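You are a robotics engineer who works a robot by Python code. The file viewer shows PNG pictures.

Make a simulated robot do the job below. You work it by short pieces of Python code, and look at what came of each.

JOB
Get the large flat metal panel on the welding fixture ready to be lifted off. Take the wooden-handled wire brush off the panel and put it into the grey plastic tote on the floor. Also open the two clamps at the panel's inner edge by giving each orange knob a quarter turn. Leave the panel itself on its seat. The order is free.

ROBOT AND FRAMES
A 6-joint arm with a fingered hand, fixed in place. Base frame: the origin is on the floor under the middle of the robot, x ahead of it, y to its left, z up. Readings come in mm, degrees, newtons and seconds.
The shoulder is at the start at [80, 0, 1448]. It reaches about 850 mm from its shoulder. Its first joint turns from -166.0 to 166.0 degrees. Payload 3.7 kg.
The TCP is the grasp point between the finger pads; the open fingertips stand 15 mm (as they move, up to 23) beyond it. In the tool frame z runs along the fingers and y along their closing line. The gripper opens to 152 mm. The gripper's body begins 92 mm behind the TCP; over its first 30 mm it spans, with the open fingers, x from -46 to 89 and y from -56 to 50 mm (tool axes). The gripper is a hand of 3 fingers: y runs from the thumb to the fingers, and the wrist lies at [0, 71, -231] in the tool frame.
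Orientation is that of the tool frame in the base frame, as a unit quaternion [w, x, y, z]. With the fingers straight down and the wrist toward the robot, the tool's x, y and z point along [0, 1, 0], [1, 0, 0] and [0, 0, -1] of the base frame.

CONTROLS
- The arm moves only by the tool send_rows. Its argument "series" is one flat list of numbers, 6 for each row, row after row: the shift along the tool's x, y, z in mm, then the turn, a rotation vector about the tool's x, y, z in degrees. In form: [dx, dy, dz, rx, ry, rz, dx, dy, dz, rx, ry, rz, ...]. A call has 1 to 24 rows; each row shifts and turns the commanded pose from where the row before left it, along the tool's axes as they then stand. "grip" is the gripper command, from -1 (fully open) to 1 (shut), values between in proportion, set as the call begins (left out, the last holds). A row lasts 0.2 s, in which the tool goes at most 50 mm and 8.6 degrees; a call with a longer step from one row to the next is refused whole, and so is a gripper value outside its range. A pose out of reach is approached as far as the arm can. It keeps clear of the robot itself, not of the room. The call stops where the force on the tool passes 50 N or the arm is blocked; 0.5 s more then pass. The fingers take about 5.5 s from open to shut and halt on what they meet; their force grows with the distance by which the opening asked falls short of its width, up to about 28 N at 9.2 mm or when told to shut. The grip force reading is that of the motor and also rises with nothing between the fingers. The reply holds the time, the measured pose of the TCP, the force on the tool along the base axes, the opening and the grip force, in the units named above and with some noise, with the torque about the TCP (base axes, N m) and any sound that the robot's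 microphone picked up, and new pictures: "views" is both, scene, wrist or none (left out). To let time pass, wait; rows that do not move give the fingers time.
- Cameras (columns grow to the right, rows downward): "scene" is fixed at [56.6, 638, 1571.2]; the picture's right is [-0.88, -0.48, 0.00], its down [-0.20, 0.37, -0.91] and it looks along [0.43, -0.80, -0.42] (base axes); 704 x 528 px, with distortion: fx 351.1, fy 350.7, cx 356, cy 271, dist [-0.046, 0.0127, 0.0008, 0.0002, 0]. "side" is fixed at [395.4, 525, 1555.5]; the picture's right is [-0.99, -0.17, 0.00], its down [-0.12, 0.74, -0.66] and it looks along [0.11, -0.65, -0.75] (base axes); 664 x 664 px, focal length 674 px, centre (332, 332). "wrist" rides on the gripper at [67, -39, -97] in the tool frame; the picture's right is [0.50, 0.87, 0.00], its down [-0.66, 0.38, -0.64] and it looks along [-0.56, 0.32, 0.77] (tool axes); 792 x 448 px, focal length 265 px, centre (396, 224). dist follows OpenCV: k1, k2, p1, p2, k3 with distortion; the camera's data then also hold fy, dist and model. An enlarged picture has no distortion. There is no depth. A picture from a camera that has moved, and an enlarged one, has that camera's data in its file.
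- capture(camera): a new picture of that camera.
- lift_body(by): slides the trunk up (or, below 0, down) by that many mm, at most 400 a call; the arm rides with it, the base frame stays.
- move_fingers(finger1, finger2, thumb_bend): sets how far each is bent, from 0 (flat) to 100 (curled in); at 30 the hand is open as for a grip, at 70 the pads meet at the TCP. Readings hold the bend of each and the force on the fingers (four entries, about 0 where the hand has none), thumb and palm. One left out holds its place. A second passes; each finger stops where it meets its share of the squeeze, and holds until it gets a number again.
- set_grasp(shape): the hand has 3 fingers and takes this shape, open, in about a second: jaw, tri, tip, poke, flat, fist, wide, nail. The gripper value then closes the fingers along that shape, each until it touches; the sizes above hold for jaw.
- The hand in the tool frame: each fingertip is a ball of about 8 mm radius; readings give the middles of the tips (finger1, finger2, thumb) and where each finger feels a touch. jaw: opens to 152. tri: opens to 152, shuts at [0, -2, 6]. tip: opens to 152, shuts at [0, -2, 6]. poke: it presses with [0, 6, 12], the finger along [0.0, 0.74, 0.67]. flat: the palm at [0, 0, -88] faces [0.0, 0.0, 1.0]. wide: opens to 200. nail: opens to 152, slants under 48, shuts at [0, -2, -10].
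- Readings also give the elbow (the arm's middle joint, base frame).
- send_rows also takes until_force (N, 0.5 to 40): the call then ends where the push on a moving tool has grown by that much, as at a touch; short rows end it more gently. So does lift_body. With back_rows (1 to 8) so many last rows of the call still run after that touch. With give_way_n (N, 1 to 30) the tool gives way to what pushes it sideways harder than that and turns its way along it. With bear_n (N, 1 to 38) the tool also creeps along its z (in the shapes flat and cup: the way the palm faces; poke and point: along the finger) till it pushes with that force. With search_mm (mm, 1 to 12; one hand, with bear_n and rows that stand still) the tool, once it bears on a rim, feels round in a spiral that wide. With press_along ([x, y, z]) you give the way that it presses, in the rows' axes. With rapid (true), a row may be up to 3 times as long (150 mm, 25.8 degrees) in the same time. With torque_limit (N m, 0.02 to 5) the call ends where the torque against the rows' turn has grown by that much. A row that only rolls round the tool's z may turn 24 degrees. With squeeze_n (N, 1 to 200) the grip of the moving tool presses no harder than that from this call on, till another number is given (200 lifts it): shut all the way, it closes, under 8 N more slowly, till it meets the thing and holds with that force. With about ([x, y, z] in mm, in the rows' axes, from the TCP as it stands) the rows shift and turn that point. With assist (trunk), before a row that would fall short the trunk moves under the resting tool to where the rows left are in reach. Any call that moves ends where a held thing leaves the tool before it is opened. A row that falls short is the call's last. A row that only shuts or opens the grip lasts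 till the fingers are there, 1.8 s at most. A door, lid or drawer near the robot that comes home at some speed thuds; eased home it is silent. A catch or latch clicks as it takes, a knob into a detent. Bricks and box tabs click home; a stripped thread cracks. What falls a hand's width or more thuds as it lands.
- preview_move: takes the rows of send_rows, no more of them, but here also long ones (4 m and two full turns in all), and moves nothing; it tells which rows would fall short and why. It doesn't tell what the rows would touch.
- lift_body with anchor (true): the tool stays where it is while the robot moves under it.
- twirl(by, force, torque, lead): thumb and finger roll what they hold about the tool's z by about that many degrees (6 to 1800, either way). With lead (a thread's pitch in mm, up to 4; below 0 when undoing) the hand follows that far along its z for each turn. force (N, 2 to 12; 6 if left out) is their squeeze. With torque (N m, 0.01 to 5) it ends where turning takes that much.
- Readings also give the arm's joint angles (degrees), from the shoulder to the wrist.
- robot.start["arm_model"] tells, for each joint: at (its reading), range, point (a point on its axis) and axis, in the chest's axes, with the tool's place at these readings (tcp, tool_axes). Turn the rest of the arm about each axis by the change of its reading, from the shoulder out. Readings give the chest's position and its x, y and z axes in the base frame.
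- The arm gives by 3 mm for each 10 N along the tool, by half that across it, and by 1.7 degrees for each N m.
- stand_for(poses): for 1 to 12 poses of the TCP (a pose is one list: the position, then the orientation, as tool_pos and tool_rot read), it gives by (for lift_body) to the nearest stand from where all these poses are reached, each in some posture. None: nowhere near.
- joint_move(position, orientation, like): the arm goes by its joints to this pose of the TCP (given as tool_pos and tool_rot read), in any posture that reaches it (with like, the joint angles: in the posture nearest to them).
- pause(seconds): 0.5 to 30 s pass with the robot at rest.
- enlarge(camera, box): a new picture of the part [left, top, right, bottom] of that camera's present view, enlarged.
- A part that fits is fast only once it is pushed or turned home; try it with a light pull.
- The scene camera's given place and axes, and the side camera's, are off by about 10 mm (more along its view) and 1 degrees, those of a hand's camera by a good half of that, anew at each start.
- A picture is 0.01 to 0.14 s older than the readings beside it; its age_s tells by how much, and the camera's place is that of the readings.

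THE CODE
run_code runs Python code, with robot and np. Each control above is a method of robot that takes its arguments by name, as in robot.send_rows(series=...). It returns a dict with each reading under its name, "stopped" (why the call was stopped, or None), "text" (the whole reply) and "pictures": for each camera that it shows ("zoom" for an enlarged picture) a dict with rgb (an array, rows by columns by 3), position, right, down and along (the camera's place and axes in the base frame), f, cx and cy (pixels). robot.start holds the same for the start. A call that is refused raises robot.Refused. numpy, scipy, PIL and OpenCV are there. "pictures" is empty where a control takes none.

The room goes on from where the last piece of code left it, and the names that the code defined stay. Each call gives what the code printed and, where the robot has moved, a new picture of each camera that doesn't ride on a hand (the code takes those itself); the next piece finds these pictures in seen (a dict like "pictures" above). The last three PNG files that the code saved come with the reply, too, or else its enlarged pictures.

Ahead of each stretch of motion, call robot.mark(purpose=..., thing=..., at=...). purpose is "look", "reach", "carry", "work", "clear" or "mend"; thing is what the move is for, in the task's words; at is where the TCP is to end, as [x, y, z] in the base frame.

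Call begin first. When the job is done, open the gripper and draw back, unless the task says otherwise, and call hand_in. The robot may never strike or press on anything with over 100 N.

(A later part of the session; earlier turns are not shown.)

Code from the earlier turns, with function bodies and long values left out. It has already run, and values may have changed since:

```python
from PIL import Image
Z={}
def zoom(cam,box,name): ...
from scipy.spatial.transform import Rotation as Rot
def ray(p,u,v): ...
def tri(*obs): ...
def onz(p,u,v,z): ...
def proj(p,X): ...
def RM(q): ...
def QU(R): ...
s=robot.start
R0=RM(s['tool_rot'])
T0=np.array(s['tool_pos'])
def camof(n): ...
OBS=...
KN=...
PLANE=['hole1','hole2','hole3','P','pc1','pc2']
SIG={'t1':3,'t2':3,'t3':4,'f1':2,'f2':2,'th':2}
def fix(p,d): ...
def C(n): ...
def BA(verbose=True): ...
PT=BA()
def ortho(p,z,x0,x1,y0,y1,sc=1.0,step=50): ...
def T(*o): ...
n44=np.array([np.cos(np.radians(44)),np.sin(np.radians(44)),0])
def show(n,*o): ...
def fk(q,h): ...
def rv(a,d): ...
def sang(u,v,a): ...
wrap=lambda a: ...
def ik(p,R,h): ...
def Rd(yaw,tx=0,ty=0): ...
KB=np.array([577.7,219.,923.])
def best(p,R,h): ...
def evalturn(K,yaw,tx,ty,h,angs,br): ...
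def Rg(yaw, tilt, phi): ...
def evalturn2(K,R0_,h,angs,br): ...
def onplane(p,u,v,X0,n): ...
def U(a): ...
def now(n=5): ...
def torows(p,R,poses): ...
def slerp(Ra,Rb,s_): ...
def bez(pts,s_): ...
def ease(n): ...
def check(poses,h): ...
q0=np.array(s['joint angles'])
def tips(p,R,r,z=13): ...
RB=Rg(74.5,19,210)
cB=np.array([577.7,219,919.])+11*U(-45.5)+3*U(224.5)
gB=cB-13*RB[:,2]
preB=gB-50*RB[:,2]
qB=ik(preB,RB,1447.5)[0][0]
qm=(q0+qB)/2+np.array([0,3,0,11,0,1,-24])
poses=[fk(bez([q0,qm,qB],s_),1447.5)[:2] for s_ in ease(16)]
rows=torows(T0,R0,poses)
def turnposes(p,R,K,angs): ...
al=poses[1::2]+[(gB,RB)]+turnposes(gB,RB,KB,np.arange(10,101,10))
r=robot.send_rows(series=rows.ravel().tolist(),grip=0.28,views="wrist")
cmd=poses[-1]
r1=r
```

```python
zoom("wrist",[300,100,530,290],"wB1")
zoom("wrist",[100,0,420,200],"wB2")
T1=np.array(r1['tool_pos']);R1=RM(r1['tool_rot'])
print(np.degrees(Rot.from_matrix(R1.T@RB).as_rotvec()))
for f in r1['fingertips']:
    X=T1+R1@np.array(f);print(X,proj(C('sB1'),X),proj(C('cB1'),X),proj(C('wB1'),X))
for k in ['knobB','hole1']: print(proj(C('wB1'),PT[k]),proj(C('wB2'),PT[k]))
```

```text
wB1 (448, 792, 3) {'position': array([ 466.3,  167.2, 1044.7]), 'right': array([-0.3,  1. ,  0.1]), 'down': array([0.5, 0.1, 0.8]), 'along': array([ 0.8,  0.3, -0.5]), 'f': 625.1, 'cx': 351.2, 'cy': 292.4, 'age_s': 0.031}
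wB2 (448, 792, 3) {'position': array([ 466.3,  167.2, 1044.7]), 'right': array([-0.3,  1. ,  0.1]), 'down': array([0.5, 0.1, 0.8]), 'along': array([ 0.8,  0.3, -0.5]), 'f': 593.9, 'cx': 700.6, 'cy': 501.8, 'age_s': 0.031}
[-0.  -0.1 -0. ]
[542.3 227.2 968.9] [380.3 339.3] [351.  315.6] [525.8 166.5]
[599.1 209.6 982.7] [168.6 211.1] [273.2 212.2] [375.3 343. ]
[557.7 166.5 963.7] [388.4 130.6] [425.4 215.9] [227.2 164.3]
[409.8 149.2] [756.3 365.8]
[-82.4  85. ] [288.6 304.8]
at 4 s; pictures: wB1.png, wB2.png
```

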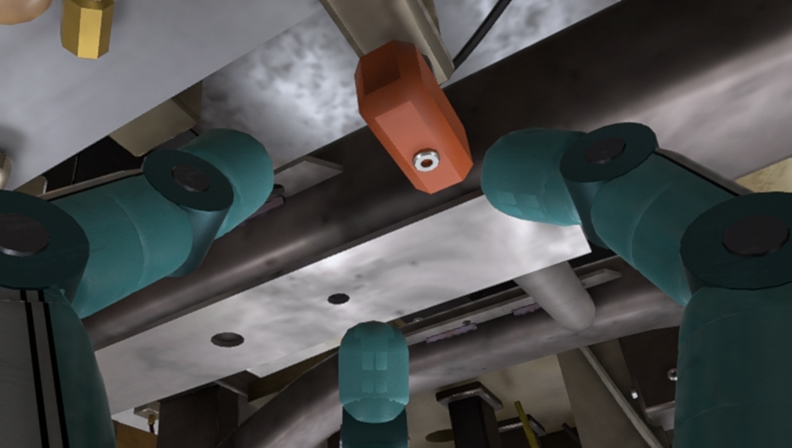

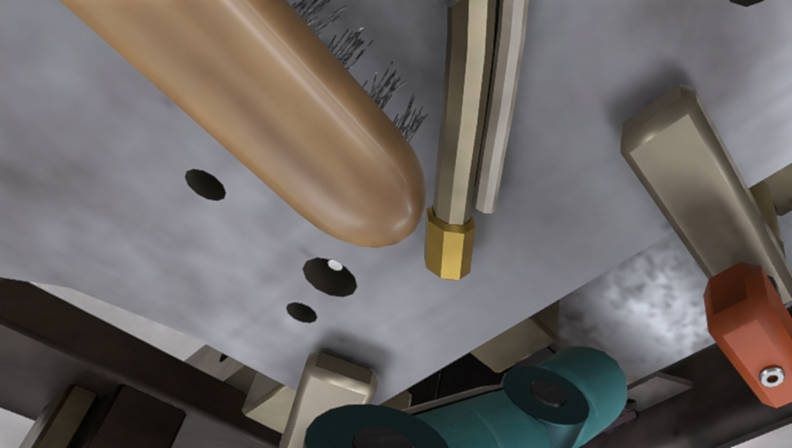

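```python
OBS['knobB']+=[('wB1',426,161)]
OBS['hole1']+=[('wB2',301.5,312.5)]
OBS['hole4']=[('wB2',330,276),('sR2',498,62),('cAB',412,261)]
OBS['hole5']=[('wB2',205,185),('sR2',562,30)]
PLANE+=['hole4','hole5']
OBS['rh2']=[('sR2',202,143),('cAB',123,244),('wB1',227,339.5)]
OBS['rh3']=[('sR2',254,239),('cAB',117,327),('wB1',338.5,298.5)]
OBS['rc']=[('sR2',415,381),('cAB',173,476),('wB1',591,252)]
OBS['f1b']=[('sB1',380,330),('wB1',524,173)]
OBS['f2b']=[('sB1',167,201),('cB1',278,208),('wB1',374,352)]
OBS['thb']=[('sB1',386,122),('cB1',430,214),('wB1',231,171)]
for k,f in zip(['f1b','f2b','thb'],r1['fingertips']): KN[k]=T1+R1@np.array(f);SIG[k]=1.2
PT=BA()
```

```text
side [-0.69, -0.94, 11.66, -0.07, 0.24, -0.65]
scene [-5.71, -7.23, 1.07, -1.05, -0.44, 0.1]
wrist [-4.63, 3.41, -17.88, -0.52, -0.31, -0.15]
knobA [726.2  51.  930.6] [2.7 2.8 3.4] [0.1, 0.1]
knobB [575.8 223.  934.9] [1.  0.8 1.3] [0.2, 0.4, 0.6]
hole1 [626.2  74.2 881.8] [1.2 1.1 1.4] [0.3, 0.2, 0.2]
hole2 [477.6 114.9 881.8] [1.  1.1 1.4] [0.2, 0.3]
hole3 [500.4 196.3 881.8] [1.1 1.1 1.4] [0.3, 0.3]
bhole [368.8 -49.8 910. ] [1.1 2.8 3. ] [0.1, 0.1]
screw1 [ 629.2 -239.4  886.5] [1.7 2.1 2.1] [0.5, 0.2, 0.5]
screw2 [ 694.8 -164.5  886. ] [2.5 3.7 3.5] [0.0, 0.0]
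pivot [ 741.7 -154.7  950.5] [1.7 1.6 1.7] [0.2, 0.2, 0.5]
pc1 [ 593.6 -244.7  881.7] [1.3 1.6 1.4] [0.3, 0.3]
pc2 [ 709.5 -129.2  881.7] [1.6 1.8 1.4] [0.3, 0.3]
P [489.  -99.2 881.5] [0.8 0.9 1.2] [0.3, 0.7, 0.4]
t1 [  42.7 -427.5  172.8] [ 4.   7.1 11.1] [0.4, 1.4, 1.0]
t2 [ 317.7 -721.   161.6] [ 3.9 14.3 16.4] [0.8, 0.8]
t3 [ 521.9 -509.2  174.4] [ 5.7 13.  19.7] [1.1, 1.1]
f1 [ 542.1 -111.9  917.6] [0.6 0.7 0.7] [2.3, 1.0, 1.8]
th [ 414.7 -185.6  917.6] [0.6 0.7 0.7] [2.5, 1.2, 1.7]
f2 [ 541.5 -258.7  917.2] [0.7 0.7 0.7] [0.5, 0.7]
hole4 [608.9  86.8 881.7] [1.1 1.  1.4] [0.3, 0.0, 0.3]
hole5 [582.2  61.4 881.7] [1.1 1.1 1.4] [0.2, 0.2]
rh2 [716.6 180.4 922.1] [1.7 1.  1.5] [0.1, 0.2, 0.2]
rh3 [674.2 222.8 922.2] [1.4 0.9 1.4] [0.3, 0.3, 0.5]
rc [576.7 282.3 948. ] [1.3 1.1 1.8] [0.2, 10.6, 11.0]
f1b [542.1 227.2 968.8] [0.6 0.6 0.6] [0.4, 0.8]
f2b [599.4 209.5 983.2] [0.6 0.6 0.7] [0.3, 1.0, 0.7]
thb [557.8 166.5 963.7] [0.6 0.6 0.6] [0.6, 0.4, 0.7]
plane 881.7146491951806 cost 77.10640878629422
at 4 s; pictures: none, as the robot has not moved
```

```python
OBS['rc']=OBS['rc'][:2]
PT=BA()
for nm,k,uvs in [('sA','knobA',[(108,177),(140,150),(268,219),(234,250)]),('sB','knobB',[(129,311),(158,359),(339,252),(310,208)])]:
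    c=np.array([onz(C(nm),u,v,PT[k][2]-2) for u,v in uvs]);d=c[2:].mean(0)-c[:2].mean(0)
    print(k,c.mean(0),np.degrees(np.arctan2(d[1],d[0])),np.linalg.norm(d))
show('plate corner',('sR2',415,381),('cAB',173,476));print(PT['knobB']@n44)
print('barB',T(('sB',541,264),('cAB',404,432)),'barA',T(('sA',531,432),('cAB',372,207)))
# shaft position check
for nm,k in [('sB','knobB'),('cAB','knobB'),('sA','knobA'),('cAB','knobA')]:
    print(nm,k,[proj(C(nm),PT[k]-[0,0,dz]) for dz in (0,35,50,75)])
```

```text
side [1.99, -1.11, 9.0, -0.07, 0.06, -0.6]
scene [-1.59, -4.08, -1.5, -0.86, -0.62, 0.2]
wrist [-4.91, 3.85, -17.48, -0.5, -0.33, 0.07]
knobA [727.7  50.1 929.6] [2.7 2.8 3.3] [0.1, 0.1]
knobB [576.  223.2 934.5] [1.  0.8 1.2] [0.1, 0.3, 0.2]
hole1 [626.8  73.9 881.1] [1.2 1.1 1.4] [0.2, 0.1, 0.1]
hole2 [477.4 114.7 881. ] [1.  1.1 1.4] [0.1, 0.1]
hole3 [500.1 196.5 881. ] [1.  1.1 1.4] [0.2, 0.2]
bhole [368.4 -50.6 909. ] [1.1 2.8 2.9] [0.0, 0.0]
screw1 [ 630.4 -241.3  885.7] [1.7 2.1 2.1] [0.5, 0.1, 0.6]
screw2 [ 695.8 -165.3  886.1] [2.5 3.7 3.4] [0.0, 0.0]
pivot [ 743.2 -156.2  950.4] [1.7 1.5 1.6] [0.2, 0.2, 0.2]
pc1 [ 594.5 -246.4  880.9] [1.3 1.6 1.4] [0.3, 0.2]
pc2 [ 711.1 -130.6  881. ] [1.6 1.8 1.4] [0.3, 0.3]
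P [489.3 -99.9 880.9] [0.8 0.9 1.2] [0.5, 0.6, 0.1]
t1 [  45.8 -423.8  177.4] [ 3.9  7.  10.9] [0.7, 1.1, 0.7]
t2 [ 319.2 -711.3  173.1] [ 3.8 13.8 15.9] [0.9, 0.9]
t3 [ 522.1 -504.4  182.5] [ 5.7 12.7 19.1] [0.3, 0.3]
f1 [ 542.1 -112.   917.6] [0.6 0.7 0.7] [2.0, 0.9, 1.2]
th [ 414.6 -185.7  917.6] [0.7 0.7 0.7] [2.3, 1.2, 1.4]
f2 [ 541.5 -258.8  917.2] [0.7 0.7 0.7] [0.8, 0.7]
hole4 [609.4  86.5 881. ] [1.1 1.  1.4] [0.3, 0.1, 0.2]
hole5 [582.7  61.1 881. ] [1.1 1.1 1.4] [0.2, 0.1]
rh2 [717.7 180.3 921.3] [1.7 1.  1.5] [0.1, 0.1, 0.1]
rh3 [675.  222.9 921.6] [1.4 0.9 1.4] [0.1, 0.1, 0.1]
rc [585.4 272.1 918.8] [1.8 1.7 3. ] [0.3, 0.3]
f1b [542.2 227.3 968.9] [0.6 0.6 0.6] [0.1, 0.2]
f2b [599.4 209.6 983. ] [0.6 0.6 0.6] [0.4, 0.3, 1.1]
thb [557.8 166.5 963.6] [0.6 0.6 0.6] [0.6, 0.4, 0.3]
plane 880.9822914658542 cost 11.351559652058404
knobA [724.5  51.  927.6] 157.73849898715176 37.145140017841136
knobB [574.  220.5 932.5] -135.11607623609294 36.816702135991434
plate corner [585.4 272.1 918.8] [0.3, 0.3] n 610 t -211
569.3347732795146
barB (array([527.9, 187.8, 894.2]), [0.1, 0.1]) barA (array([643.7,  77. , 897.1]), [0.0, 0.0])
sB knobB [array([218.4, 287.9]), array([244.6, 376.7]), array([255.3, 412.8]), array([272.3, 470.4])]
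cAB knobB [array([263.6, 382.8]), array([273.7, 437.8]), array([277.9, 460.9]), array([284.8, 498.4])]
sA knobA [array([172.7, 187.5]), array([208.4, 288.3]), array([223.1, 329.5]), array([246.6, 395.9])]
cAB knobA [array([284.7,  86.8]), array([292.6, 135.4]), array([295.9, 155.8]), array([301.2, 189.2])]
at 4 s; pictures: none, as the robot has not moved
```

```python
def brief(r):
    print({k:r.get(k) for k in ['t','stopped','tool_pos','tool_rot','wrist_force','moment','width','gripper_force','bend','finger forces','fingertips','joint angles']})
def go(poses,**kw):
    global cmd
    rows=torows(cmd[0],cmd[1],poses)
    r=robot.send_rows(series=rows.ravel().tolist(),**kw)
    cmd=poses[-1] if not r['stopped'] else (np.array(r['tool_pos']),RM(r['tool_rot']))
    print(r['text']);return r
KB=np.array([576.,223.2,922.])
cB=KB+10.5*U(-45.1)+2*U(224.9);gB=cB-6*RB[:,2]
cmd=((cmd[0]+T1)/2,cmd[1])
p0=cmd[0].copy()
r=go([(p0+(gB-p0)*s_,RB) for s_ in ease(5)],views='wrist')
print(gB)
if not r['stopped'] and np.linalg.norm(r['wrist_force'])<3 and np.linalg.norm(np.array(r['tool_pos'])-gB)<2.5:
    r=go([cmd],grip=1,views='wrist')
Z['w2']=r['pictures']['wrist']
zoom("wrist",[300,80,530,270],"wB3")
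zoom("side",[130,420,300,590],"sB2")
zoom("scene",[215,355,305,445],"cB2")
```

```text
t: 5.3
tool_pos: [580.2, 214.1, 928.1]
tool_rot: [0.13, 0.132, 0.977, 0.101]
wrist_force: [-0.6, 0.3, -0.6]
moment: [0.03, 0.0, 0.0]
width: 53.8
gripper_force: 0.0
shape: jaw
bend: [56.0, 56.0, 56.0]
finger forces: [0.0, 0.0, 0.0, 0.0, 0.0, 0.0]
fingertips: [[30.1, 18.5, 6.2], [-31.0, 18.4, 6.3], [-0.5, -36.4, 5.6]]
joint angles: [-28.2, 42.2, 0.0, 43.1, -27.3, -95.7, -41.9]
elbow: [303.0, 119.1, 1217.1]
joints allow a turn about the tool's z of: [220.0, -120.0]
trunk travel left (down, up): [-808.0, 32.0]
chest position: [0.5, -0.6, 1447.5]
chest axes: [[1.0, 0.0, 0.0001], [0.0, 1.0, 0.0], [-0.0001, 0.0, 1.0]]
[580.3 213.4 927.7]
t: 8.4
tool_pos: [583.0, 213.0, 926.7]
tool_rot: [0.13, 0.132, 0.977, 0.102]
wrist_force: [4.5, -1.3, 0.1]
mean force: [0.95, -0.3, -0.05]
moment: [0.04, 0.07, 0.0]
width: 15.8
gripper_force: 27.7
shape: jaw
bend: [61.0, 71.0, 68.0]
finger forces: [26.1, 27.6, 0.1, 0.0, 23.2, 0.0]
fingertips: [[23.2, 13.0, 5.7], [-5.4, 3.5, 4.7], [-0.6, -7.2, 3.0]]
touch: [[19.5, 11.4, 5.0], [-0.9, 3.0, 4.0], [1.8, -3.6, 2.8]]
joint angles: [-28.1, 42.4, 0.0, 42.6, -27.2, -95.3, -41.8]
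elbow: [305.0, 123.2, 1219.4]
joints allow a turn about the tool's z of: [220.0, -120.0]
trunk travel left (down, up): [-808.0, 32.0]
chest position: [1.6, 0.3, 1447.9]
chest axes: [[1.0, -0.0002, -0.0011], [0.0002, 1.0, 0.0001], [0.0011, -0.0001, 1.0]]
wB3 (448, 792, 3) {'position': array([483. , 181.1, 993.9]), 'right': array([-0.3,  1. ,  0.1]), 'down': array([0.5, 0.1, 0.8]), 'along': array([ 0.8,  0.3, -0.5]), 'f': 625.1, 'cx': 351.2, 'cy': 339.5, 'age_s': 0.037}
sB2 (664, 664, 3) {'position': array([ 395.4,  525. , 1555.5]), 'right': array([-1. , -0.2,  0. ]), 'down': array([-0.1,  0.7, -0.7]), 'along': array([ 0.1, -0.6, -0.8]), 'f': 2633.0, 'cx': 789.0, 'cy': -343.7, 'age_s': 0.04}
cB2 (525, 704, 3) {'position': array([  56.6,  638. , 1571.2]), 'right': array([-0.9, -0.5,  0. ]), 'down': array([-0.2,  0.4, -0.9]), 'along': array([ 0.4, -0.8, -0.4]), 'f': 1988.5, 'cx': 903.0, 'cy': -477.7, 'age_s': 0.049}
at 8 s; pictures: scene, side, wB3.png, sB2.png, cB2.png
```

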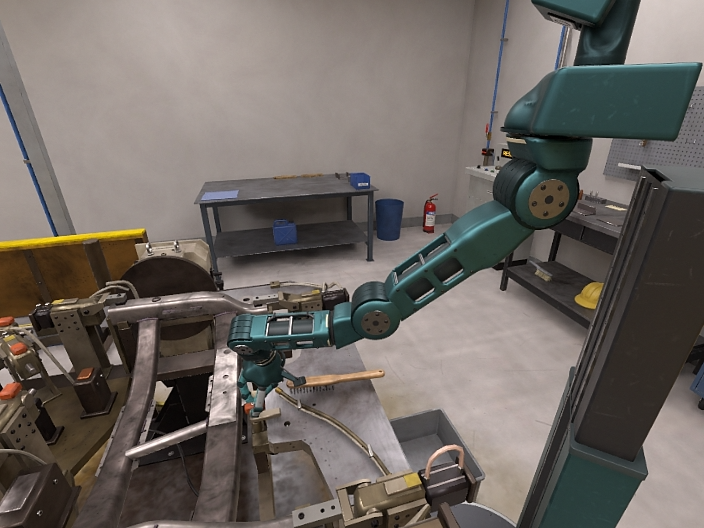

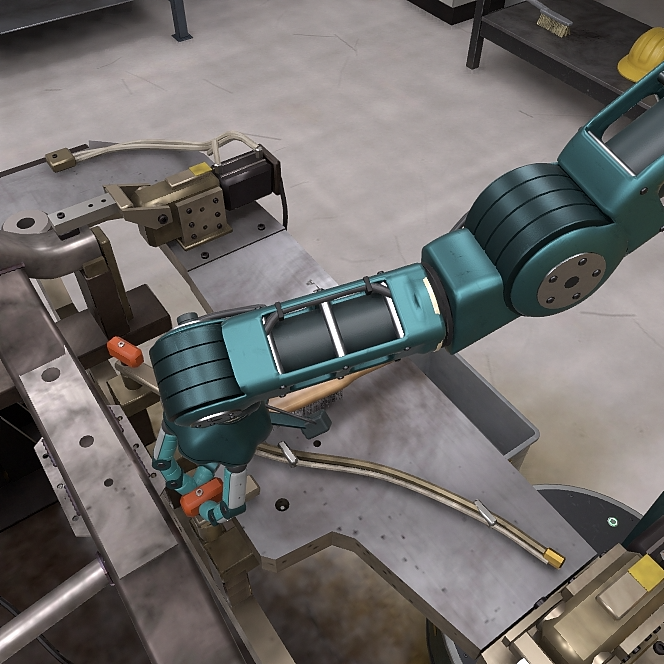

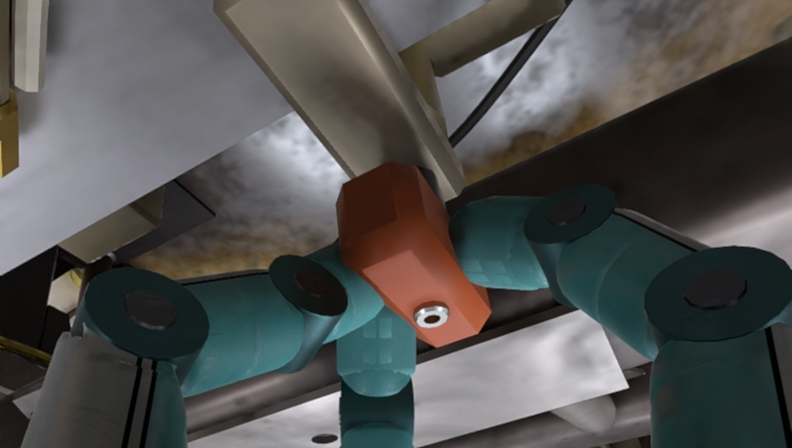

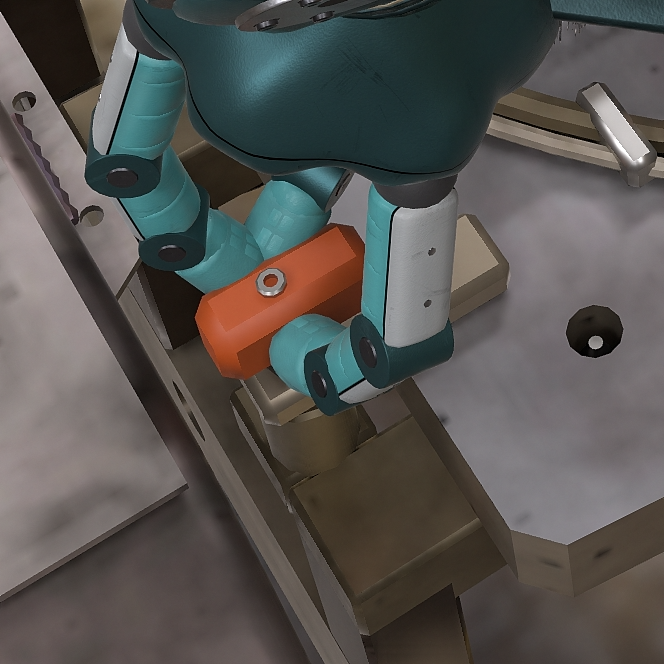

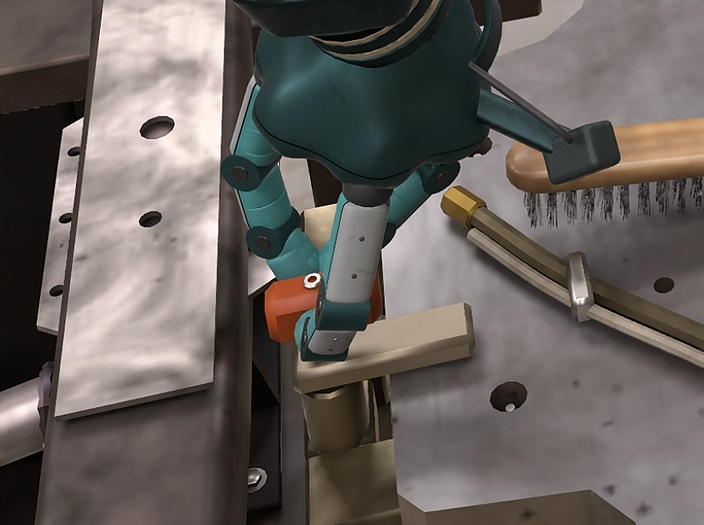

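```python
cmd=(np.array([582.,213.2,927.]),RB)
KB=np.array([576.4,222.8,922.])
endB=turnposes(cmd[0],cmd[1],KB,[90])[0]
robot.mark(purpose="work",thing="orange knob of the near clamp",at=endB[0].tolist())
r=go(turnposes(cmd[0],cmd[1],KB,[2,5,9,13,17,20]),torque_limit=0.7,views='wrist')
zoom("wrist",[300,80,530,270],"wB4")
zoom("side",[130,420,300,590],"sB3")
zoom("scene",[215,355,305,445],"cB3")
```

```text
t: 10.1
tool_pos: [585.9, 216.5, 928.0]
tool_rot: [0.111, -0.033, 0.986, 0.12]
wrist_force: [3.8, -1.5, -0.5]
moment: [0.07, 0.08, -0.19]
width: 15.3
gripper_force: 28.2
shape: jaw
bend: [61.0, 71.0, 68.0]
finger forces: [27.8, 39.5, 0.0, 0.1, 0.0, 0.0]
fingertips: [[23.2, 13.0, 5.7], [-5.4, 3.5, 4.7], [-0.4, -5.5, 2.1]]
touch: [[19.1, 9.9, 5.7], [-1.6, 2.9, 4.0], -]
joint angles: [-26.9, 39.3, 0.0, 48.7, -29.2, -88.2, -61.2]
elbow: [298.6, 112.6, 1205.0]
joints allow a turn about the tool's z of: [40.0, -100.0]
trunk travel left (down, up): [-808.0, 32.0]
chest position: [1.6, 0.2, 1447.9]
chest axes: [[1.0, 0.0, -0.0011], [0.0, 1.0, 0.0002], [0.0011, -0.0002, 1.0]]
wB4 (448, 792, 3) {'position': array([503.7, 153. , 994.1]), 'right': array([-0.6,  0.8,  0.1]), 'down': array([0.5, 0.2, 0.8]), 'along': array([ 0.7,  0.5, -0.5]), 'f': 625.1, 'cx': 351.2, 'cy': 339.5, 'age_s': 0.038}
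sB3 (664, 664, 3) {'position': array([ 395.4,  525. , 1555.5]), 'right': array([-1. , -0.2,  0. ]), 'down': array([-0.1,  0.7, -0.7]), 'along': array([ 0.1, -0.6, -0.8]), 'f': 2633.0, 'cx': 789.0, 'cy': -343.7, 'age_s': 0.041}
cB3 (525, 704, 3) {'position': array([  56.6,  638. , 1571.2]), 'right': array([-0.9, -0.5,  0. ]), 'down': array([-0.2,  0.4, -0.9]), 'along': array([ 0.4, -0.8, -0.4]), 'f': 1988.5, 'cx': 903.0, 'cy': -477.7, 'age_s': 0.051}
at 10 s; pictures: scene, side, wB4.png, sB3.png, cB3.png
```

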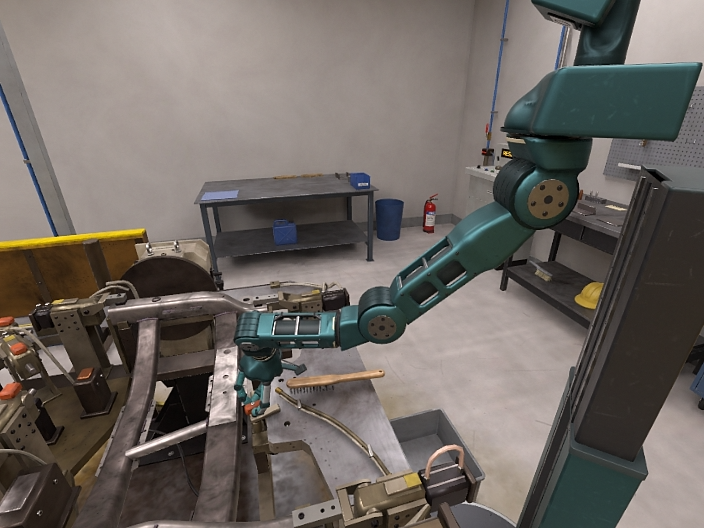

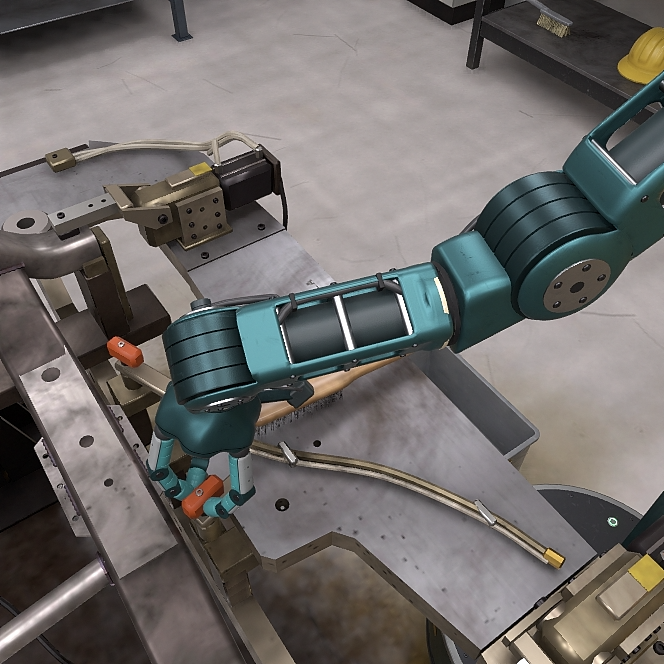

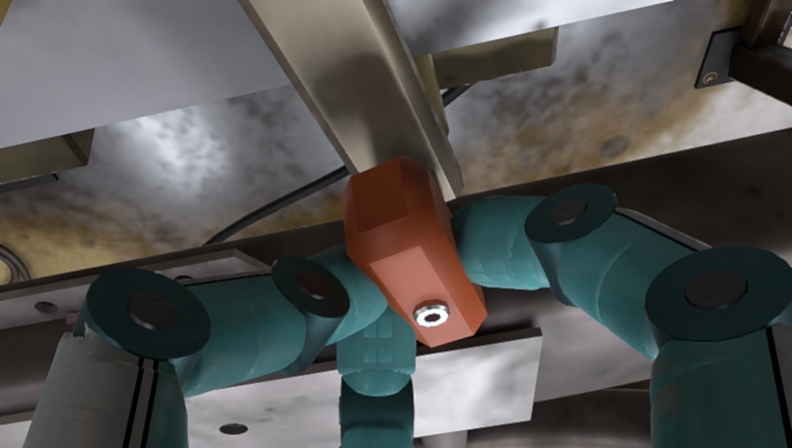

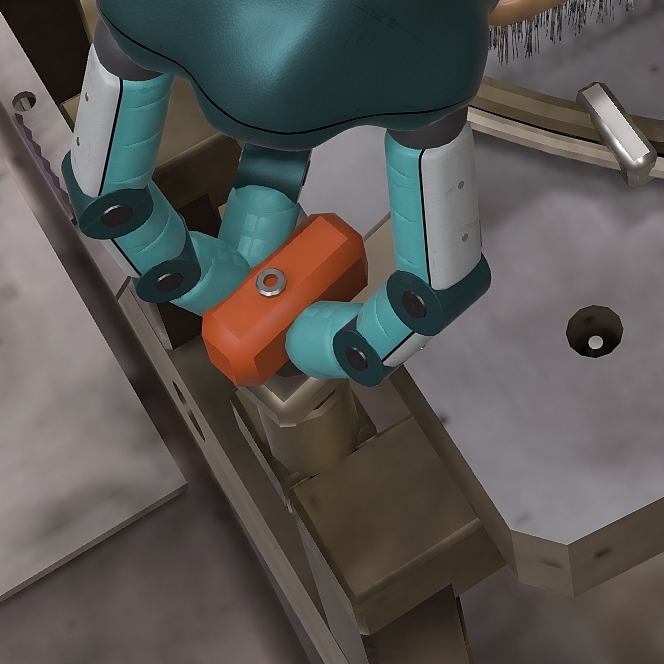

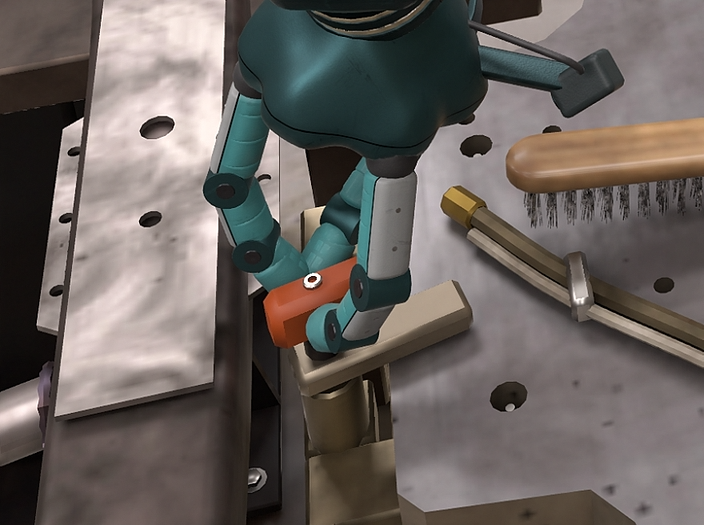

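```python
r=go(turnposes(cmd[0],cmd[1],KB,[4,10,17,24,31,38,45,52,58,63,68,72,75]),torque_limit=0.4,views='wrist')
zoom("wrist",[300,80,530,270],"wB5")
zoom("side",[110,400,300,590],"sB4")
zoom("scene",[215,345,305,445],"cB4")
```

```text
t: 13.2
tool_pos: [585.8, 230.3, 927.0]
tool_rot: [0.014, -0.629, 0.759, 0.166]
wrist_force: [4.4, 1.8, 1.0]
moment: [-0.03, 0.03, -0.19]
width: 15.3
gripper_force: 28.1
shape: jaw
bend: [61.0, 71.0, 68.0]
finger forces: [28.1, 39.2, 0.1, 0.0, 0.0, 0.0]
fingertips: [[23.2, 13.0, 5.7], [-5.4, 3.5, 4.7], [-0.4, -5.5, 2.1]]
touch: [[20.2, 10.8, 5.2], [-2.3, 3.6, 3.9], -]
joint angles: [-20.4, 41.8, 0.0, 43.9, -4.4, -56.9, -142.6]
elbow: [319.0, 89.5, 1215.4]
joints allow a turn about the tool's z of: [30.0, -20.0]
trunk travel left (down, up): [-808.0, 32.0]
chest position: [1.6, 1.2, 1448.0]
chest axes: [[1.0, 0.0, -0.0009], [0.0, 1.0, -0.0005], [0.0009, 0.0005, 1.0]]
heard: click
wB5 (448, 792, 3) {'position': array([627.3, 135.4, 994.7]), 'right': array([-0.9, -0.3,  0.1]), 'down': array([-0.1,  0.5,  0.8]), 'along': array([-0.3,  0.8, -0.5]), 'f': 625.1, 'cx': 351.2, 'cy': 339.5, 'age_s': 0.042}
sB4 (664, 664, 3) {'position': array([ 395.4,  525. , 1555.5]), 'right': array([-1. , -0.2,  0. ]), 'down': array([-0.1,  0.7, -0.7]), 'along': array([ 0.1, -0.6, -0.8]), 'f': 2355.8, 'cx': 775.8, 'cy': -237.6, 'age_s': 0.045}
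cB4 (525, 704, 3) {'position': array([  56.6,  638. , 1571.2]), 'right': array([-0.9, -0.5,  0. ]), 'down': array([-0.2,  0.4, -0.9]), 'along': array([ 0.4, -0.8, -0.4]), 'f': 1793.7, 'cx': 849.0, 'cy': -379.5, 'age_s': 0.021}
at 13 s; pictures: scene, side, wB5.png, sB4.png, cB4.png
```

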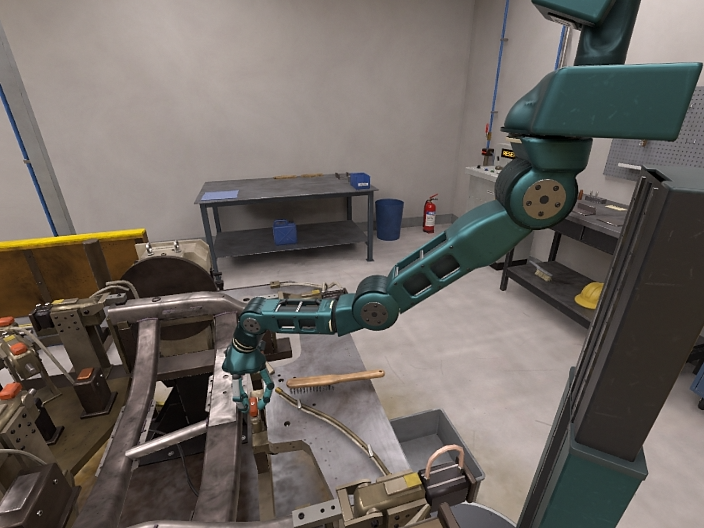

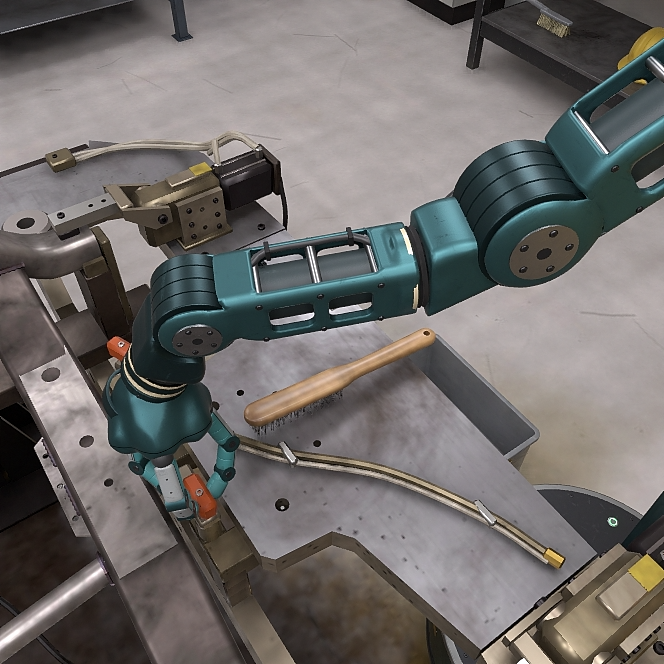

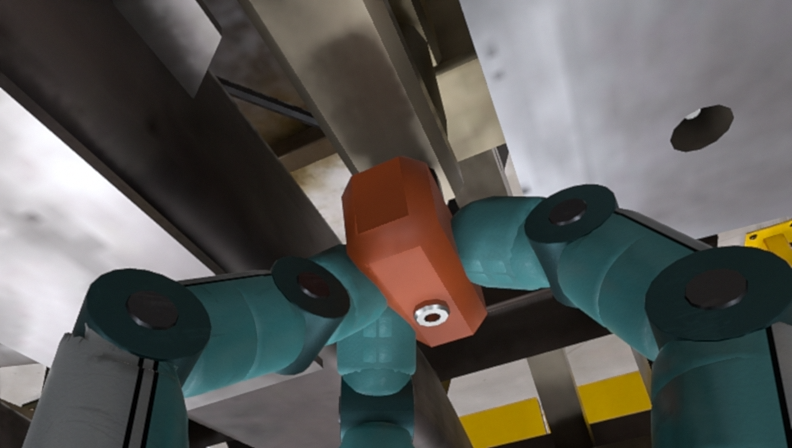

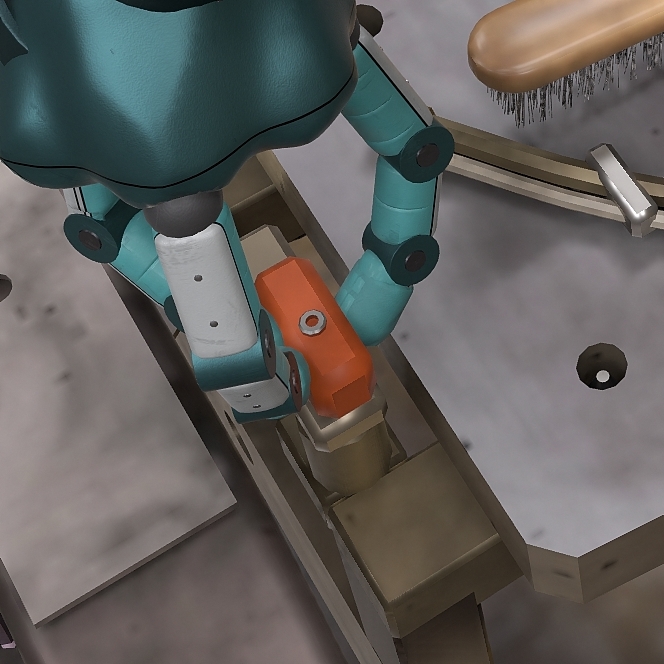

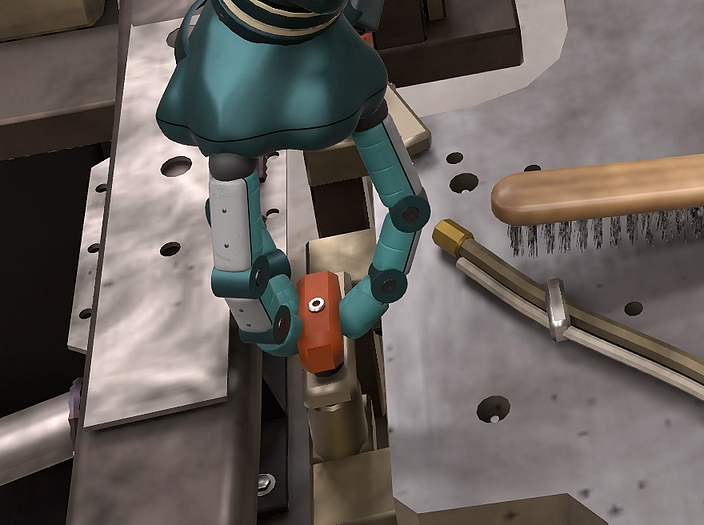

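```python
RA=Rg(67.7,28,174);KA=np.array([726.,54.,922.])
def graspA():
    c=KA+10*U(67.7)+3*U(157.7);return c-6*RA[:,2]
gA=graspA();preA=gA-52*RA[:,2];hA=1240
check([(preA,RA)]+turnposes(gA,RA,KA,[0,20,40,60,80,95,105]),hA)
Rm=slerp(cmd[1],RA,0.72);pm=np.array([660,95,1005.])
for h in (1448,1400,1350,1300,1240): check([(pm,Rm)],h)
p0,Rs=cmd
def sm(x): x=np.clip(x,0,1);return x*x*(3-2*x)
path1=[(bez([p0,p0-95*Rs[:,2],pm+[-40,55,10],pm],s_),slerp(Rs,Rm,np.clip((s_-0.1)/0.9,0,1))) for s_ in ease(15)]
check(path1,1448)
rows=torows(p0,Rs,path1);print(np.linalg.norm(rows[:,:3],axis=1).max(),np.linalg.norm(rows[:,3:],axis=1).max())
print(robot.preview_move(series=rows.ravel().tolist())['text'])
path2=[(pm+(preA-pm)*s_,slerp(Rm,RA,s_)) for s_ in ease(6)]
check(path2,hA)
```

```text
[699.9  67.2 973.2] [ -15.    58.5    0.    60.1  -44.8 -113.2  -63.4] m 2 r 49 elbow [ 378.7   80.3 1091.6]
[724.2  64.7 927.3] [ -14.1   61.5    0.    43.1  -41.6 -102.5  -54. ] m 13 r 20 elbow [ 387.    77.5 1108. ]
[720.7  63.4 927.3] [-11.3  53.2   0.   61.3 -37.6 -96.1 -77.1] m 19 r 51 elbow [ 368.5   57.8 1063.6]
[717.8  61.  927.3] [ -7.2  49.6   0.   69.1 -27.4 -88.  -97.5] m 27 r 69 elbow [ 360.2   35.6 1045.3]
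[715.9  57.8 927.3] [  -2.6   49.4    0.    69.4  -13.4  -80.5 -117.8] m 34 r 69 elbow [ 361.7   13.  1044.7]
[715.2  54.1 927.3] [   1.5   52.8    0.    62.1    2.4  -74.6 -139.3] m 33 r 53 elbow [ 372.9   -7.7 1061.7]
[715.5  51.3 927.3] [   3.9   58.1    0.    50.6   14.2  -70.7 -156.9] m 15 r 31 elbow [ 387.5  -20.7 1089.5]
[716.1  49.5 927.3] [   5.    64.     0.    37.6   21.9  -67.3 -170.2] m 2 r 13 elbow [ 400.9  -27.8 1122. ]
[ 660.   95. 1005.] [-14.8  38.5   0.   63.9 -36.1 -87.  -76.9] m 28 r 57 elbow [ 311.8   61.3 1202.7]
[ 660.   95. 1005.] [-14.8  40.1   0.   71.4 -36.2 -94.3 -82.2] m 21 r 74 elbow [ 318.4   63.  1161.5]
[ 660.   95. 1005.] [ -14.8   43.1    0.    76.8  -36.9 -101.1  -87.3] m 14 r 89 elbow [ 330.    66.  1124.6]
[ 660.   95. 1005.] [ -14.8   47.1    0.    80.4  -38.  -107.1  -92. ] m 8 r 99 elbow [ 344.7   69.9 1093.4]
[ 660.   95. 1005.] [ -14.8   53.1    0.    82.2  -39.8 -113.2  -97.3] m 2 r 104 elbow [ 364.2   75.1 1063.2]
[587.2 226.7 935.2] [ -20.    41.8    0.    45.5   -4.1  -58.4 -143.5] m 28 r 23 elbow [ 318.2   87.  1217. ]
[589.6 222.8 946.4] [ -19.5   41.6    0.    48.4   -3.7  -61.1 -144.3] m 28 r 27 elbow [ 318.1   84.5 1215.9]
[592.8 217.2 959.1] [ -19.1   40.4    0.    53.4   -5.2  -64.6 -141.6] m 30 r 36 elbow [ 314.2   81.3 1211. ]
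[596.6 210.  971.8] [ -18.8   38.9    0.    59.    -8.2  -68.4 -136.1] m 36 r 46 elbow [ 308.4   78.1 1204.3]
[601.  201.2 983.4] [ -18.5   37.6    0.    63.7  -11.4  -71.8 -130.2] m 42 r 56 elbow [ 303.7   75.2 1199. ]
[605.9 190.9 993.2] [ -18.2   36.6    0.    67.5  -14.8  -74.9 -124.2] m 40 r 65 elbow [ 300.    72.5 1195. ]
[ 611.4  179.4 1000.6] [ -17.8   35.9    0.    70.2  -18.3  -77.6 -117.9] m 37 r 72 elbow [ 297.3   70.1 1192. ]
[ 617.5  166.9 1005.7] [ -17.4   35.4    0.    71.9  -21.7  -79.9 -111.7] m 35 r 76 elbow [ 295.7   67.9 1190.1]
[ 624.   154.  1008.5] [ -17.    35.2    0.    72.6  -25.   -81.8 -105.5] m 33 r 77 elbow [ 295.4   66.1 1189.3]
[ 630.9  141.1 1009.6] [-16.6  35.3   0.   72.3 -27.9 -83.3 -99.3] m 32 r 77 elbow [ 296.3   64.5 1189.7]
[ 637.9  128.8 1009.4] [-16.1  35.7   0.   71.2 -30.5 -84.6 -93.5] m 30 r 74 elbow [ 298.4   63.3 1191.2]
[ 644.7  117.6 1008.4] [-15.7  36.3   0.   69.5 -32.6 -85.5 -88.1] m 29 r 70 elbow [ 301.6   62.5 1193.7]
[ 651.   107.9 1007.2] [-15.3  37.1   0.   67.5 -34.2 -86.2 -83.4] m 29 r 65 elbow [ 305.3   61.8 1196.8]
[ 656.3  100.2 1005.9] [-15.   37.8   0.   65.5 -35.4 -86.7 -79.5] m 28 r 60 elbow [ 308.9   61.5 1200.1]
[ 660.   95. 1005.] [-14.8  38.5   0.   63.9 -36.1 -87.  -76.9] m 28 r 57 elbow [ 311.8   61.3 1202.7]
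15.228454311015962 7.395042832322328
every row is in reach
fingertips at the last pose, as now bent (base frame): [[638.0, 107.0, 994.0], [665.0, 99.0, 1004.0], [660.0, 90.0, 1003.0]]
[ 664.3   92.  1001.6] [ -14.8   53.3    0.    80.6  -40.9 -113.2  -94.1] m 2 r 99 elbow [ 364.8   75.6 1064.3]
[671.4  87.1 995.9] [ -15.    53.8    0.    77.5  -42.4 -113.2  -88.6] m 2 r 91 elbow [ 366.1   76.6 1067. ]
[680.   81.1 989.1] [ -15.    54.8    0.    73.2  -43.7 -113.2  -81.5] m 2 r 79 elbow [ 368.7   77.7 1071.8]
[688.5  75.2 982.3] [ -15.1   56.1    0.    68.2  -44.6 -113.3  -74.1] m 2 r 67 elbow [ 372.2   78.9 1078.6]
[695.7  70.2 976.6] [ -15.1   57.5    0.    63.4  -44.9 -113.3  -67.5] m 2 r 56 elbow [ 376.    79.8 1086.1]
[699.9  67.2 973.2] [ -15.    58.5    0.    60.1  -44.8 -113.2  -63.4] m 2 r 49 elbow [ 378.7   80.3 1091.6]
at 13 s; pictures: scene, side
```

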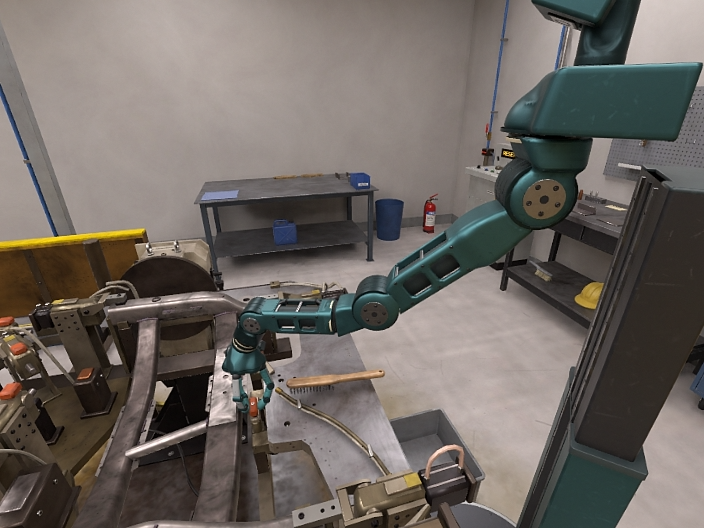

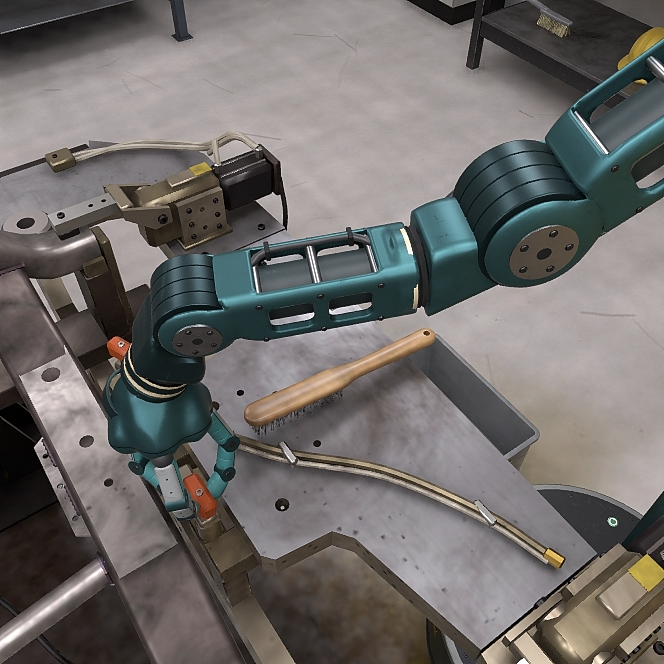

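```python
hA=1262
Rm=rv([0,0,1],10)@RA;pm=gA-58*RA[:,2]
for h in (1448,1350,hA): check([(pm,Rm)],h)
check([(gA-30*RA[:,2],RA)]+turnposes(gA,RA,KA,[0,50,95,100]),hA)
path1=[(bez([p0,p0-85*Rs[:,2],pm+[-45,45,22],pm],s_),slerp(Rs,Rm,np.clip((s_-0.1)/0.9,0,1))) for s_ in ease(17)]
check(path1,1448)
rows=torows(p0,Rs,path1);print(np.linalg.norm(rows[:,:3],axis=1).max(),np.linalg.norm(rows[:,3:],axis=1).max())
print(robot.preview_move(series=rows.ravel().tolist())['text'])
```

```text
[697.1  67.5 978.5] [-13.9  48.9   0.   35.9 -40.6 -80.7 -48.8] m 34 r 11 elbow [ 352.    67.2 1250.1]
[697.1  67.5 978.5] [-13.9  48.    0.   59.1 -40.4 -97.8 -63.3] m 17 r 47 elbow [ 349.1   66.5 1147.9]
[697.1  67.5 978.5] [ -13.9   53.5    0.    67.4  -42.5 -108.2  -72.6] m 7 r 65 elbow [ 366.4   70.8 1087. ]
[710.2  66.2 953.8] [ -14.6   57.9    0.    52.1  -42.6 -106.8  -57.4] m 8 r 34 elbow [ 377.6   77.9 1110.1]
[724.2  64.7 927.3] [-14.1  60.8   0.   39.8 -41.1 -99.5 -51.3] m 16 r 16 elbow [ 385.5   77.2 1126.3]
[716.7  59.5 927.3] [  -4.9   47.6    0.    68.3  -20.9  -80.9 -106.3] m 34 r 67 elbow [ 354.4   23.8 1057.6]
[715.5  51.3 927.3] [   3.9   57.1    0.    48.    14.5  -67.2 -157.9] m 14 r 27 elbow [ 384.8  -20.5 1106.1]
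[715.8  50.4 927.3] [   4.5   59.9    0.    41.8   18.5  -65.6 -164.6] m 7 r 18 elbow [ 391.9  -24.3 1121.3]
[586.8 227.2 933.3] [ -20.1   41.9    0.    44.9   -4.2  -58.  -143.4] m 29 r 22 elbow [ 318.4   87.3 1217.3]
[589.1 223.8 941.8] [ -19.6   41.7    0.    47.1   -3.9  -59.9 -144.1] m 28 r 25 elbow [ 318.4   85.3 1216.6]
[592.3 218.7 951.4] [ -19.1   41.1    0.    50.4   -4.4  -62.4 -143.1] m 29 r 31 elbow [ 316.9   82.3 1213.9]
[596.7 211.6 961.3] [ -18.8   39.3    0.    55.9   -7.5  -65.6 -137.1] m 35 r 40 elbow [ 310.2   78.7 1206.2]
[602.2 202.4 970.6] [ -18.4   37.9    0.    60.4  -10.9  -68.5 -130.6] m 41 r 49 elbow [ 304.9   75.1 1200.1]
[609.  191.3 978.7] [ -18.    36.8    0.    63.9  -14.5  -71.2 -123.9] m 44 r 57 elbow [ 301.    71.8 1195.7]
[616.9 178.4 985.1] [ -17.4   36.1    0.    66.3  -18.2  -73.5 -116.9] m 42 r 62 elbow [ 298.6   68.8 1192.8]
[625.7 164.2 989.6] [ -16.8   35.7    0.    67.5  -21.9  -75.5 -109.7] m 40 r 65 elbow [ 297.9   66.1 1191.4]
[635.2 149.2 992.2] [ -16.3   35.8    0.    67.5  -25.5  -77.2 -102.3] m 38 r 65 elbow [ 298.8   64.  1191.7]
[645.  134.2 993.1] [-15.7  36.3   0.   66.4 -28.9 -78.7 -94.7] m 36 r 62 elbow [ 301.5   62.5 1193.6]
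[654.9 119.8 992.4] [-15.2  37.2   0.   64.1 -31.9 -79.9 -87.1] m 35 r 57 elbow [ 305.9   61.6 1197.3]
[664.5 106.5 990.7] [-14.8  38.5   0.   60.7 -34.5 -80.9 -79.5] m 34 r 50 elbow [ 311.9   61.4 1202.8]
[673.4  94.7 988.2] [-14.5  40.2   0.   56.5 -36.6 -81.6 -72.1] m 33 r 41 elbow [ 319.2   61.8 1210.1]
[681.4  84.9 985.4] [-14.2  42.3   0.   51.5 -38.2 -81.9 -65. ] m 33 r 33 elbow [ 327.5   62.8 1219. ]
[688.2  77.1 982.6] [-14.   44.5   0.   46.1 -39.3 -81.9 -58.6] m 33 r 24 elbow [ 336.3   64.2 1229.3]
[693.5  71.3 980.3] [-13.9  46.8   0.   40.7 -40.1 -81.4 -53. ] m 34 r 17 elbow [ 344.8   65.8 1240.2]
[697.1  67.5 978.5] [-13.9  48.9   0.   35.9 -40.6 -80.7 -48.8] m 34 r 11 elbow [ 352.    67.2 1250.1]
17.967766860091228 8.211296332701618
every row is in reach
fingertips at the last pose, as now bent (base frame): [[680.0, 86.0, 966.0], [703.0, 70.0, 978.0], [695.0, 62.0, 977.0]]
at 13 s; pictures: scene, side
```

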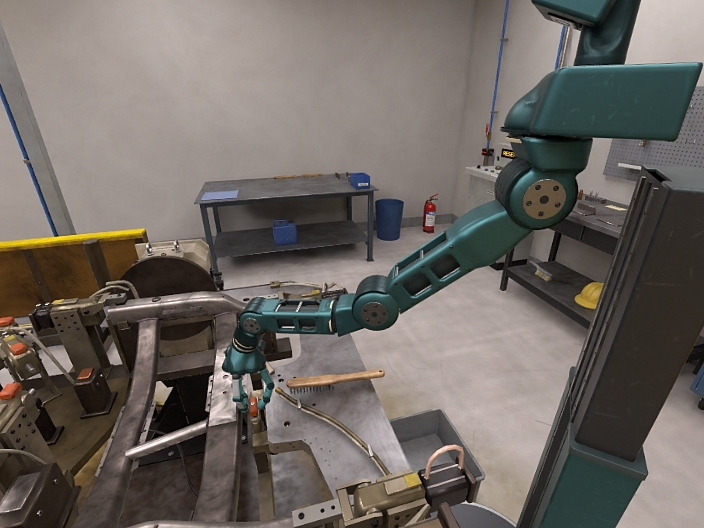

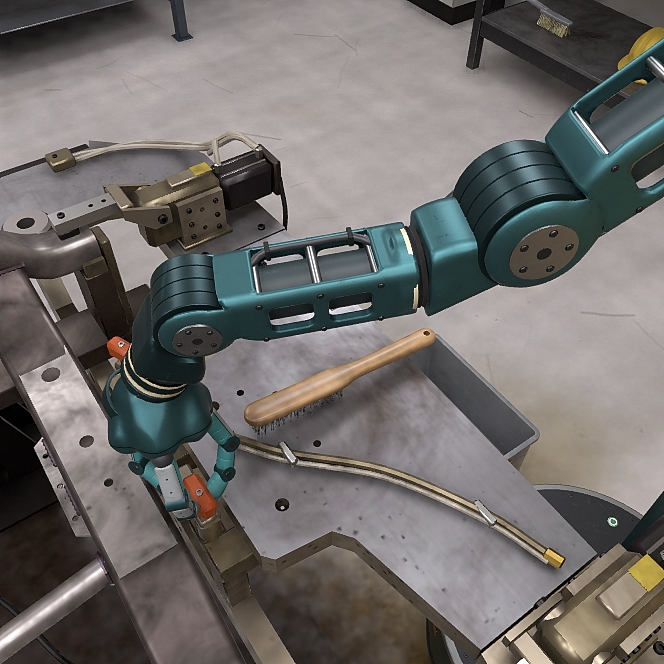

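```python
robot.mark(purpose="clear",thing="orange knob of the near clamp",at=cmd[0].tolist())
r=robot.move_fingers(finger1=56,finger2=63,thumb_bend=63);print(r['text'])
if max(r['finger forces'])<3:
    robot.mark(purpose="reach",thing="orange knob of the far clamp",at=gA.tolist())
    r=go(path1,grip=0.28)
    if not r['stopped']:
        r=robot.lift_body(by=hA-1448,anchor=True);print(r['text'])
r2=r
zoom("wrist",[270,60,560,290],"wA1")
zoom("side",[70,260,290,560],"sA1")
zoom("scene",[220,305,320,430],"cA1")
```

```text
t: 14.5
tool_pos: [583.6, 230.5, 927.5]
tool_rot: [0.014, -0.631, 0.758, 0.165]
wrist_force: [1.4, 0.5, 0.6]
mean force: [1.36, 0.65, 0.08]
moment: [-0.01, 0.02, -0.01]
width: 34.4
gripper_force: 0.1
shape: fingers
bend: [56.0, 62.0, 63.0]
finger forces: [0.0, 0.1, 0.0, 0.0, 0.1, 0.0]
fingertips: [[30.0, 16.9, 6.1], [-20.7, 11.4, 5.4], [0.1, -21.9, 5.7]]
joint angles: [-20.4, 41.5, 0.0, 44.5, -4.2, -57.1, -143.0]
elbow: [315.1, 84.8, 1214.8]
trunk travel left (down, up): [-808.0, 32.0]
chest position: [0.4, 0.6, 1447.2]
chest axes: [[1.0, 0.0, 0.0001], [0.0, 1.0, 0.0], [-0.0001, 0.0, 1.0]]
t: 18.3
tool_pos: [696.9, 67.4, 980.7]
tool_rot: [0.239, 0.105, 0.964, 0.044]
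wrist_force: [-0.7, 1.5, -1.1]
moment: [0.03, 0.0, -0.03]
width: 53.3
gripper_force: 0.1
shape: jaw
bend: [55.0, 56.0, 56.0]
finger forces: [0.1, 0.0, 0.0, 0.1, 0.1, 0.1]
fingertips: [[30.8, 17.4, 5.4], [-31.1, 17.7, 6.9], [0.1, -34.9, 6.3]]
joint angles: [-13.8, 48.5, 0.0, 37.2, -40.3, -81.2, -49.4]
elbow: [351.0, 65.9, 1246.6]
joints allow a turn about the tool's z of: [20.0, -100.0]
trunk travel left (down, up): [-808.0, 32.0]
chest position: [0.9, 0.5, 1447.2]
chest axes: [[1.0, 0.0, -0.0003], [0.0, 1.0, 0.0], [0.0003, 0.0, 1.0]]
t: 21.7
tool_pos: [696.9, 67.9, 981.2]
tool_rot: [0.239, 0.105, 0.964, 0.045]
wrist_force: [0.0, -0.6, -0.3]
moment: [0.03, -0.01, -0.01]
width: 53.3
gripper_force: 0.0
shape: jaw
bend: [55.0, 56.0, 56.0]
finger forces: [0.1, 0.0, 0.1, 0.1, 0.1, 0.1]
fingertips: [[30.8, 17.4, 5.4], [-31.1, 17.7, 6.9], [0.1, -34.9, 6.3]]
joint angles: [-13.8, 53.6, 0.0, 67.7, -42.3, -108.3, -72.8]
elbow: [367.7, 66.4, 1086.3]
trunk travel left (down, up): [-622.0, 218.0]
chest position: [0.4, 0.7, 1262.3]
chest axes: [[1.0, 0.0, -0.0002], [0.0, 1.0, -0.0001], [0.0002, 0.0001, 1.0]]
wA1 (448, 792, 3) {'position': array([ 587.3,   41.9, 1031.1]), 'right': array([-0.3,  1. , -0.1]), 'down': array([0.3, 0.2, 0.9]), 'along': array([ 0.9,  0.2, -0.4]), 'f': 516.4, 'cx': 359.0, 'cy': 319.4, 'age_s': 0.021}
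sA1 (664, 664, 3) {'position': array([ 395.4,  525. , 1555.5]), 'right': array([-1. , -0.2,  0. ]), 'down': array([-0.1,  0.7, -0.7]), 'along': array([ 0.1, -0.6, -0.8]), 'f': 1492.0, 'cx': 668.4, 'cy': 159.4, 'age_s': 0.024}
cA1 (525, 704, 3) {'position': array([  56.6,  638. , 1571.2]), 'right': array([-0.9, -0.5,  0. ]), 'down': array([-0.2,  0.4, -0.9]), 'along': array([ 0.4, -0.8, -0.4]), 'f': 1446.6, 'cx': 710.5, 'cy': -140.6, 'age_s': 0.034}
at 22 s; pictures: scene, side, wA1.png, sA1.png, cA1.png
```

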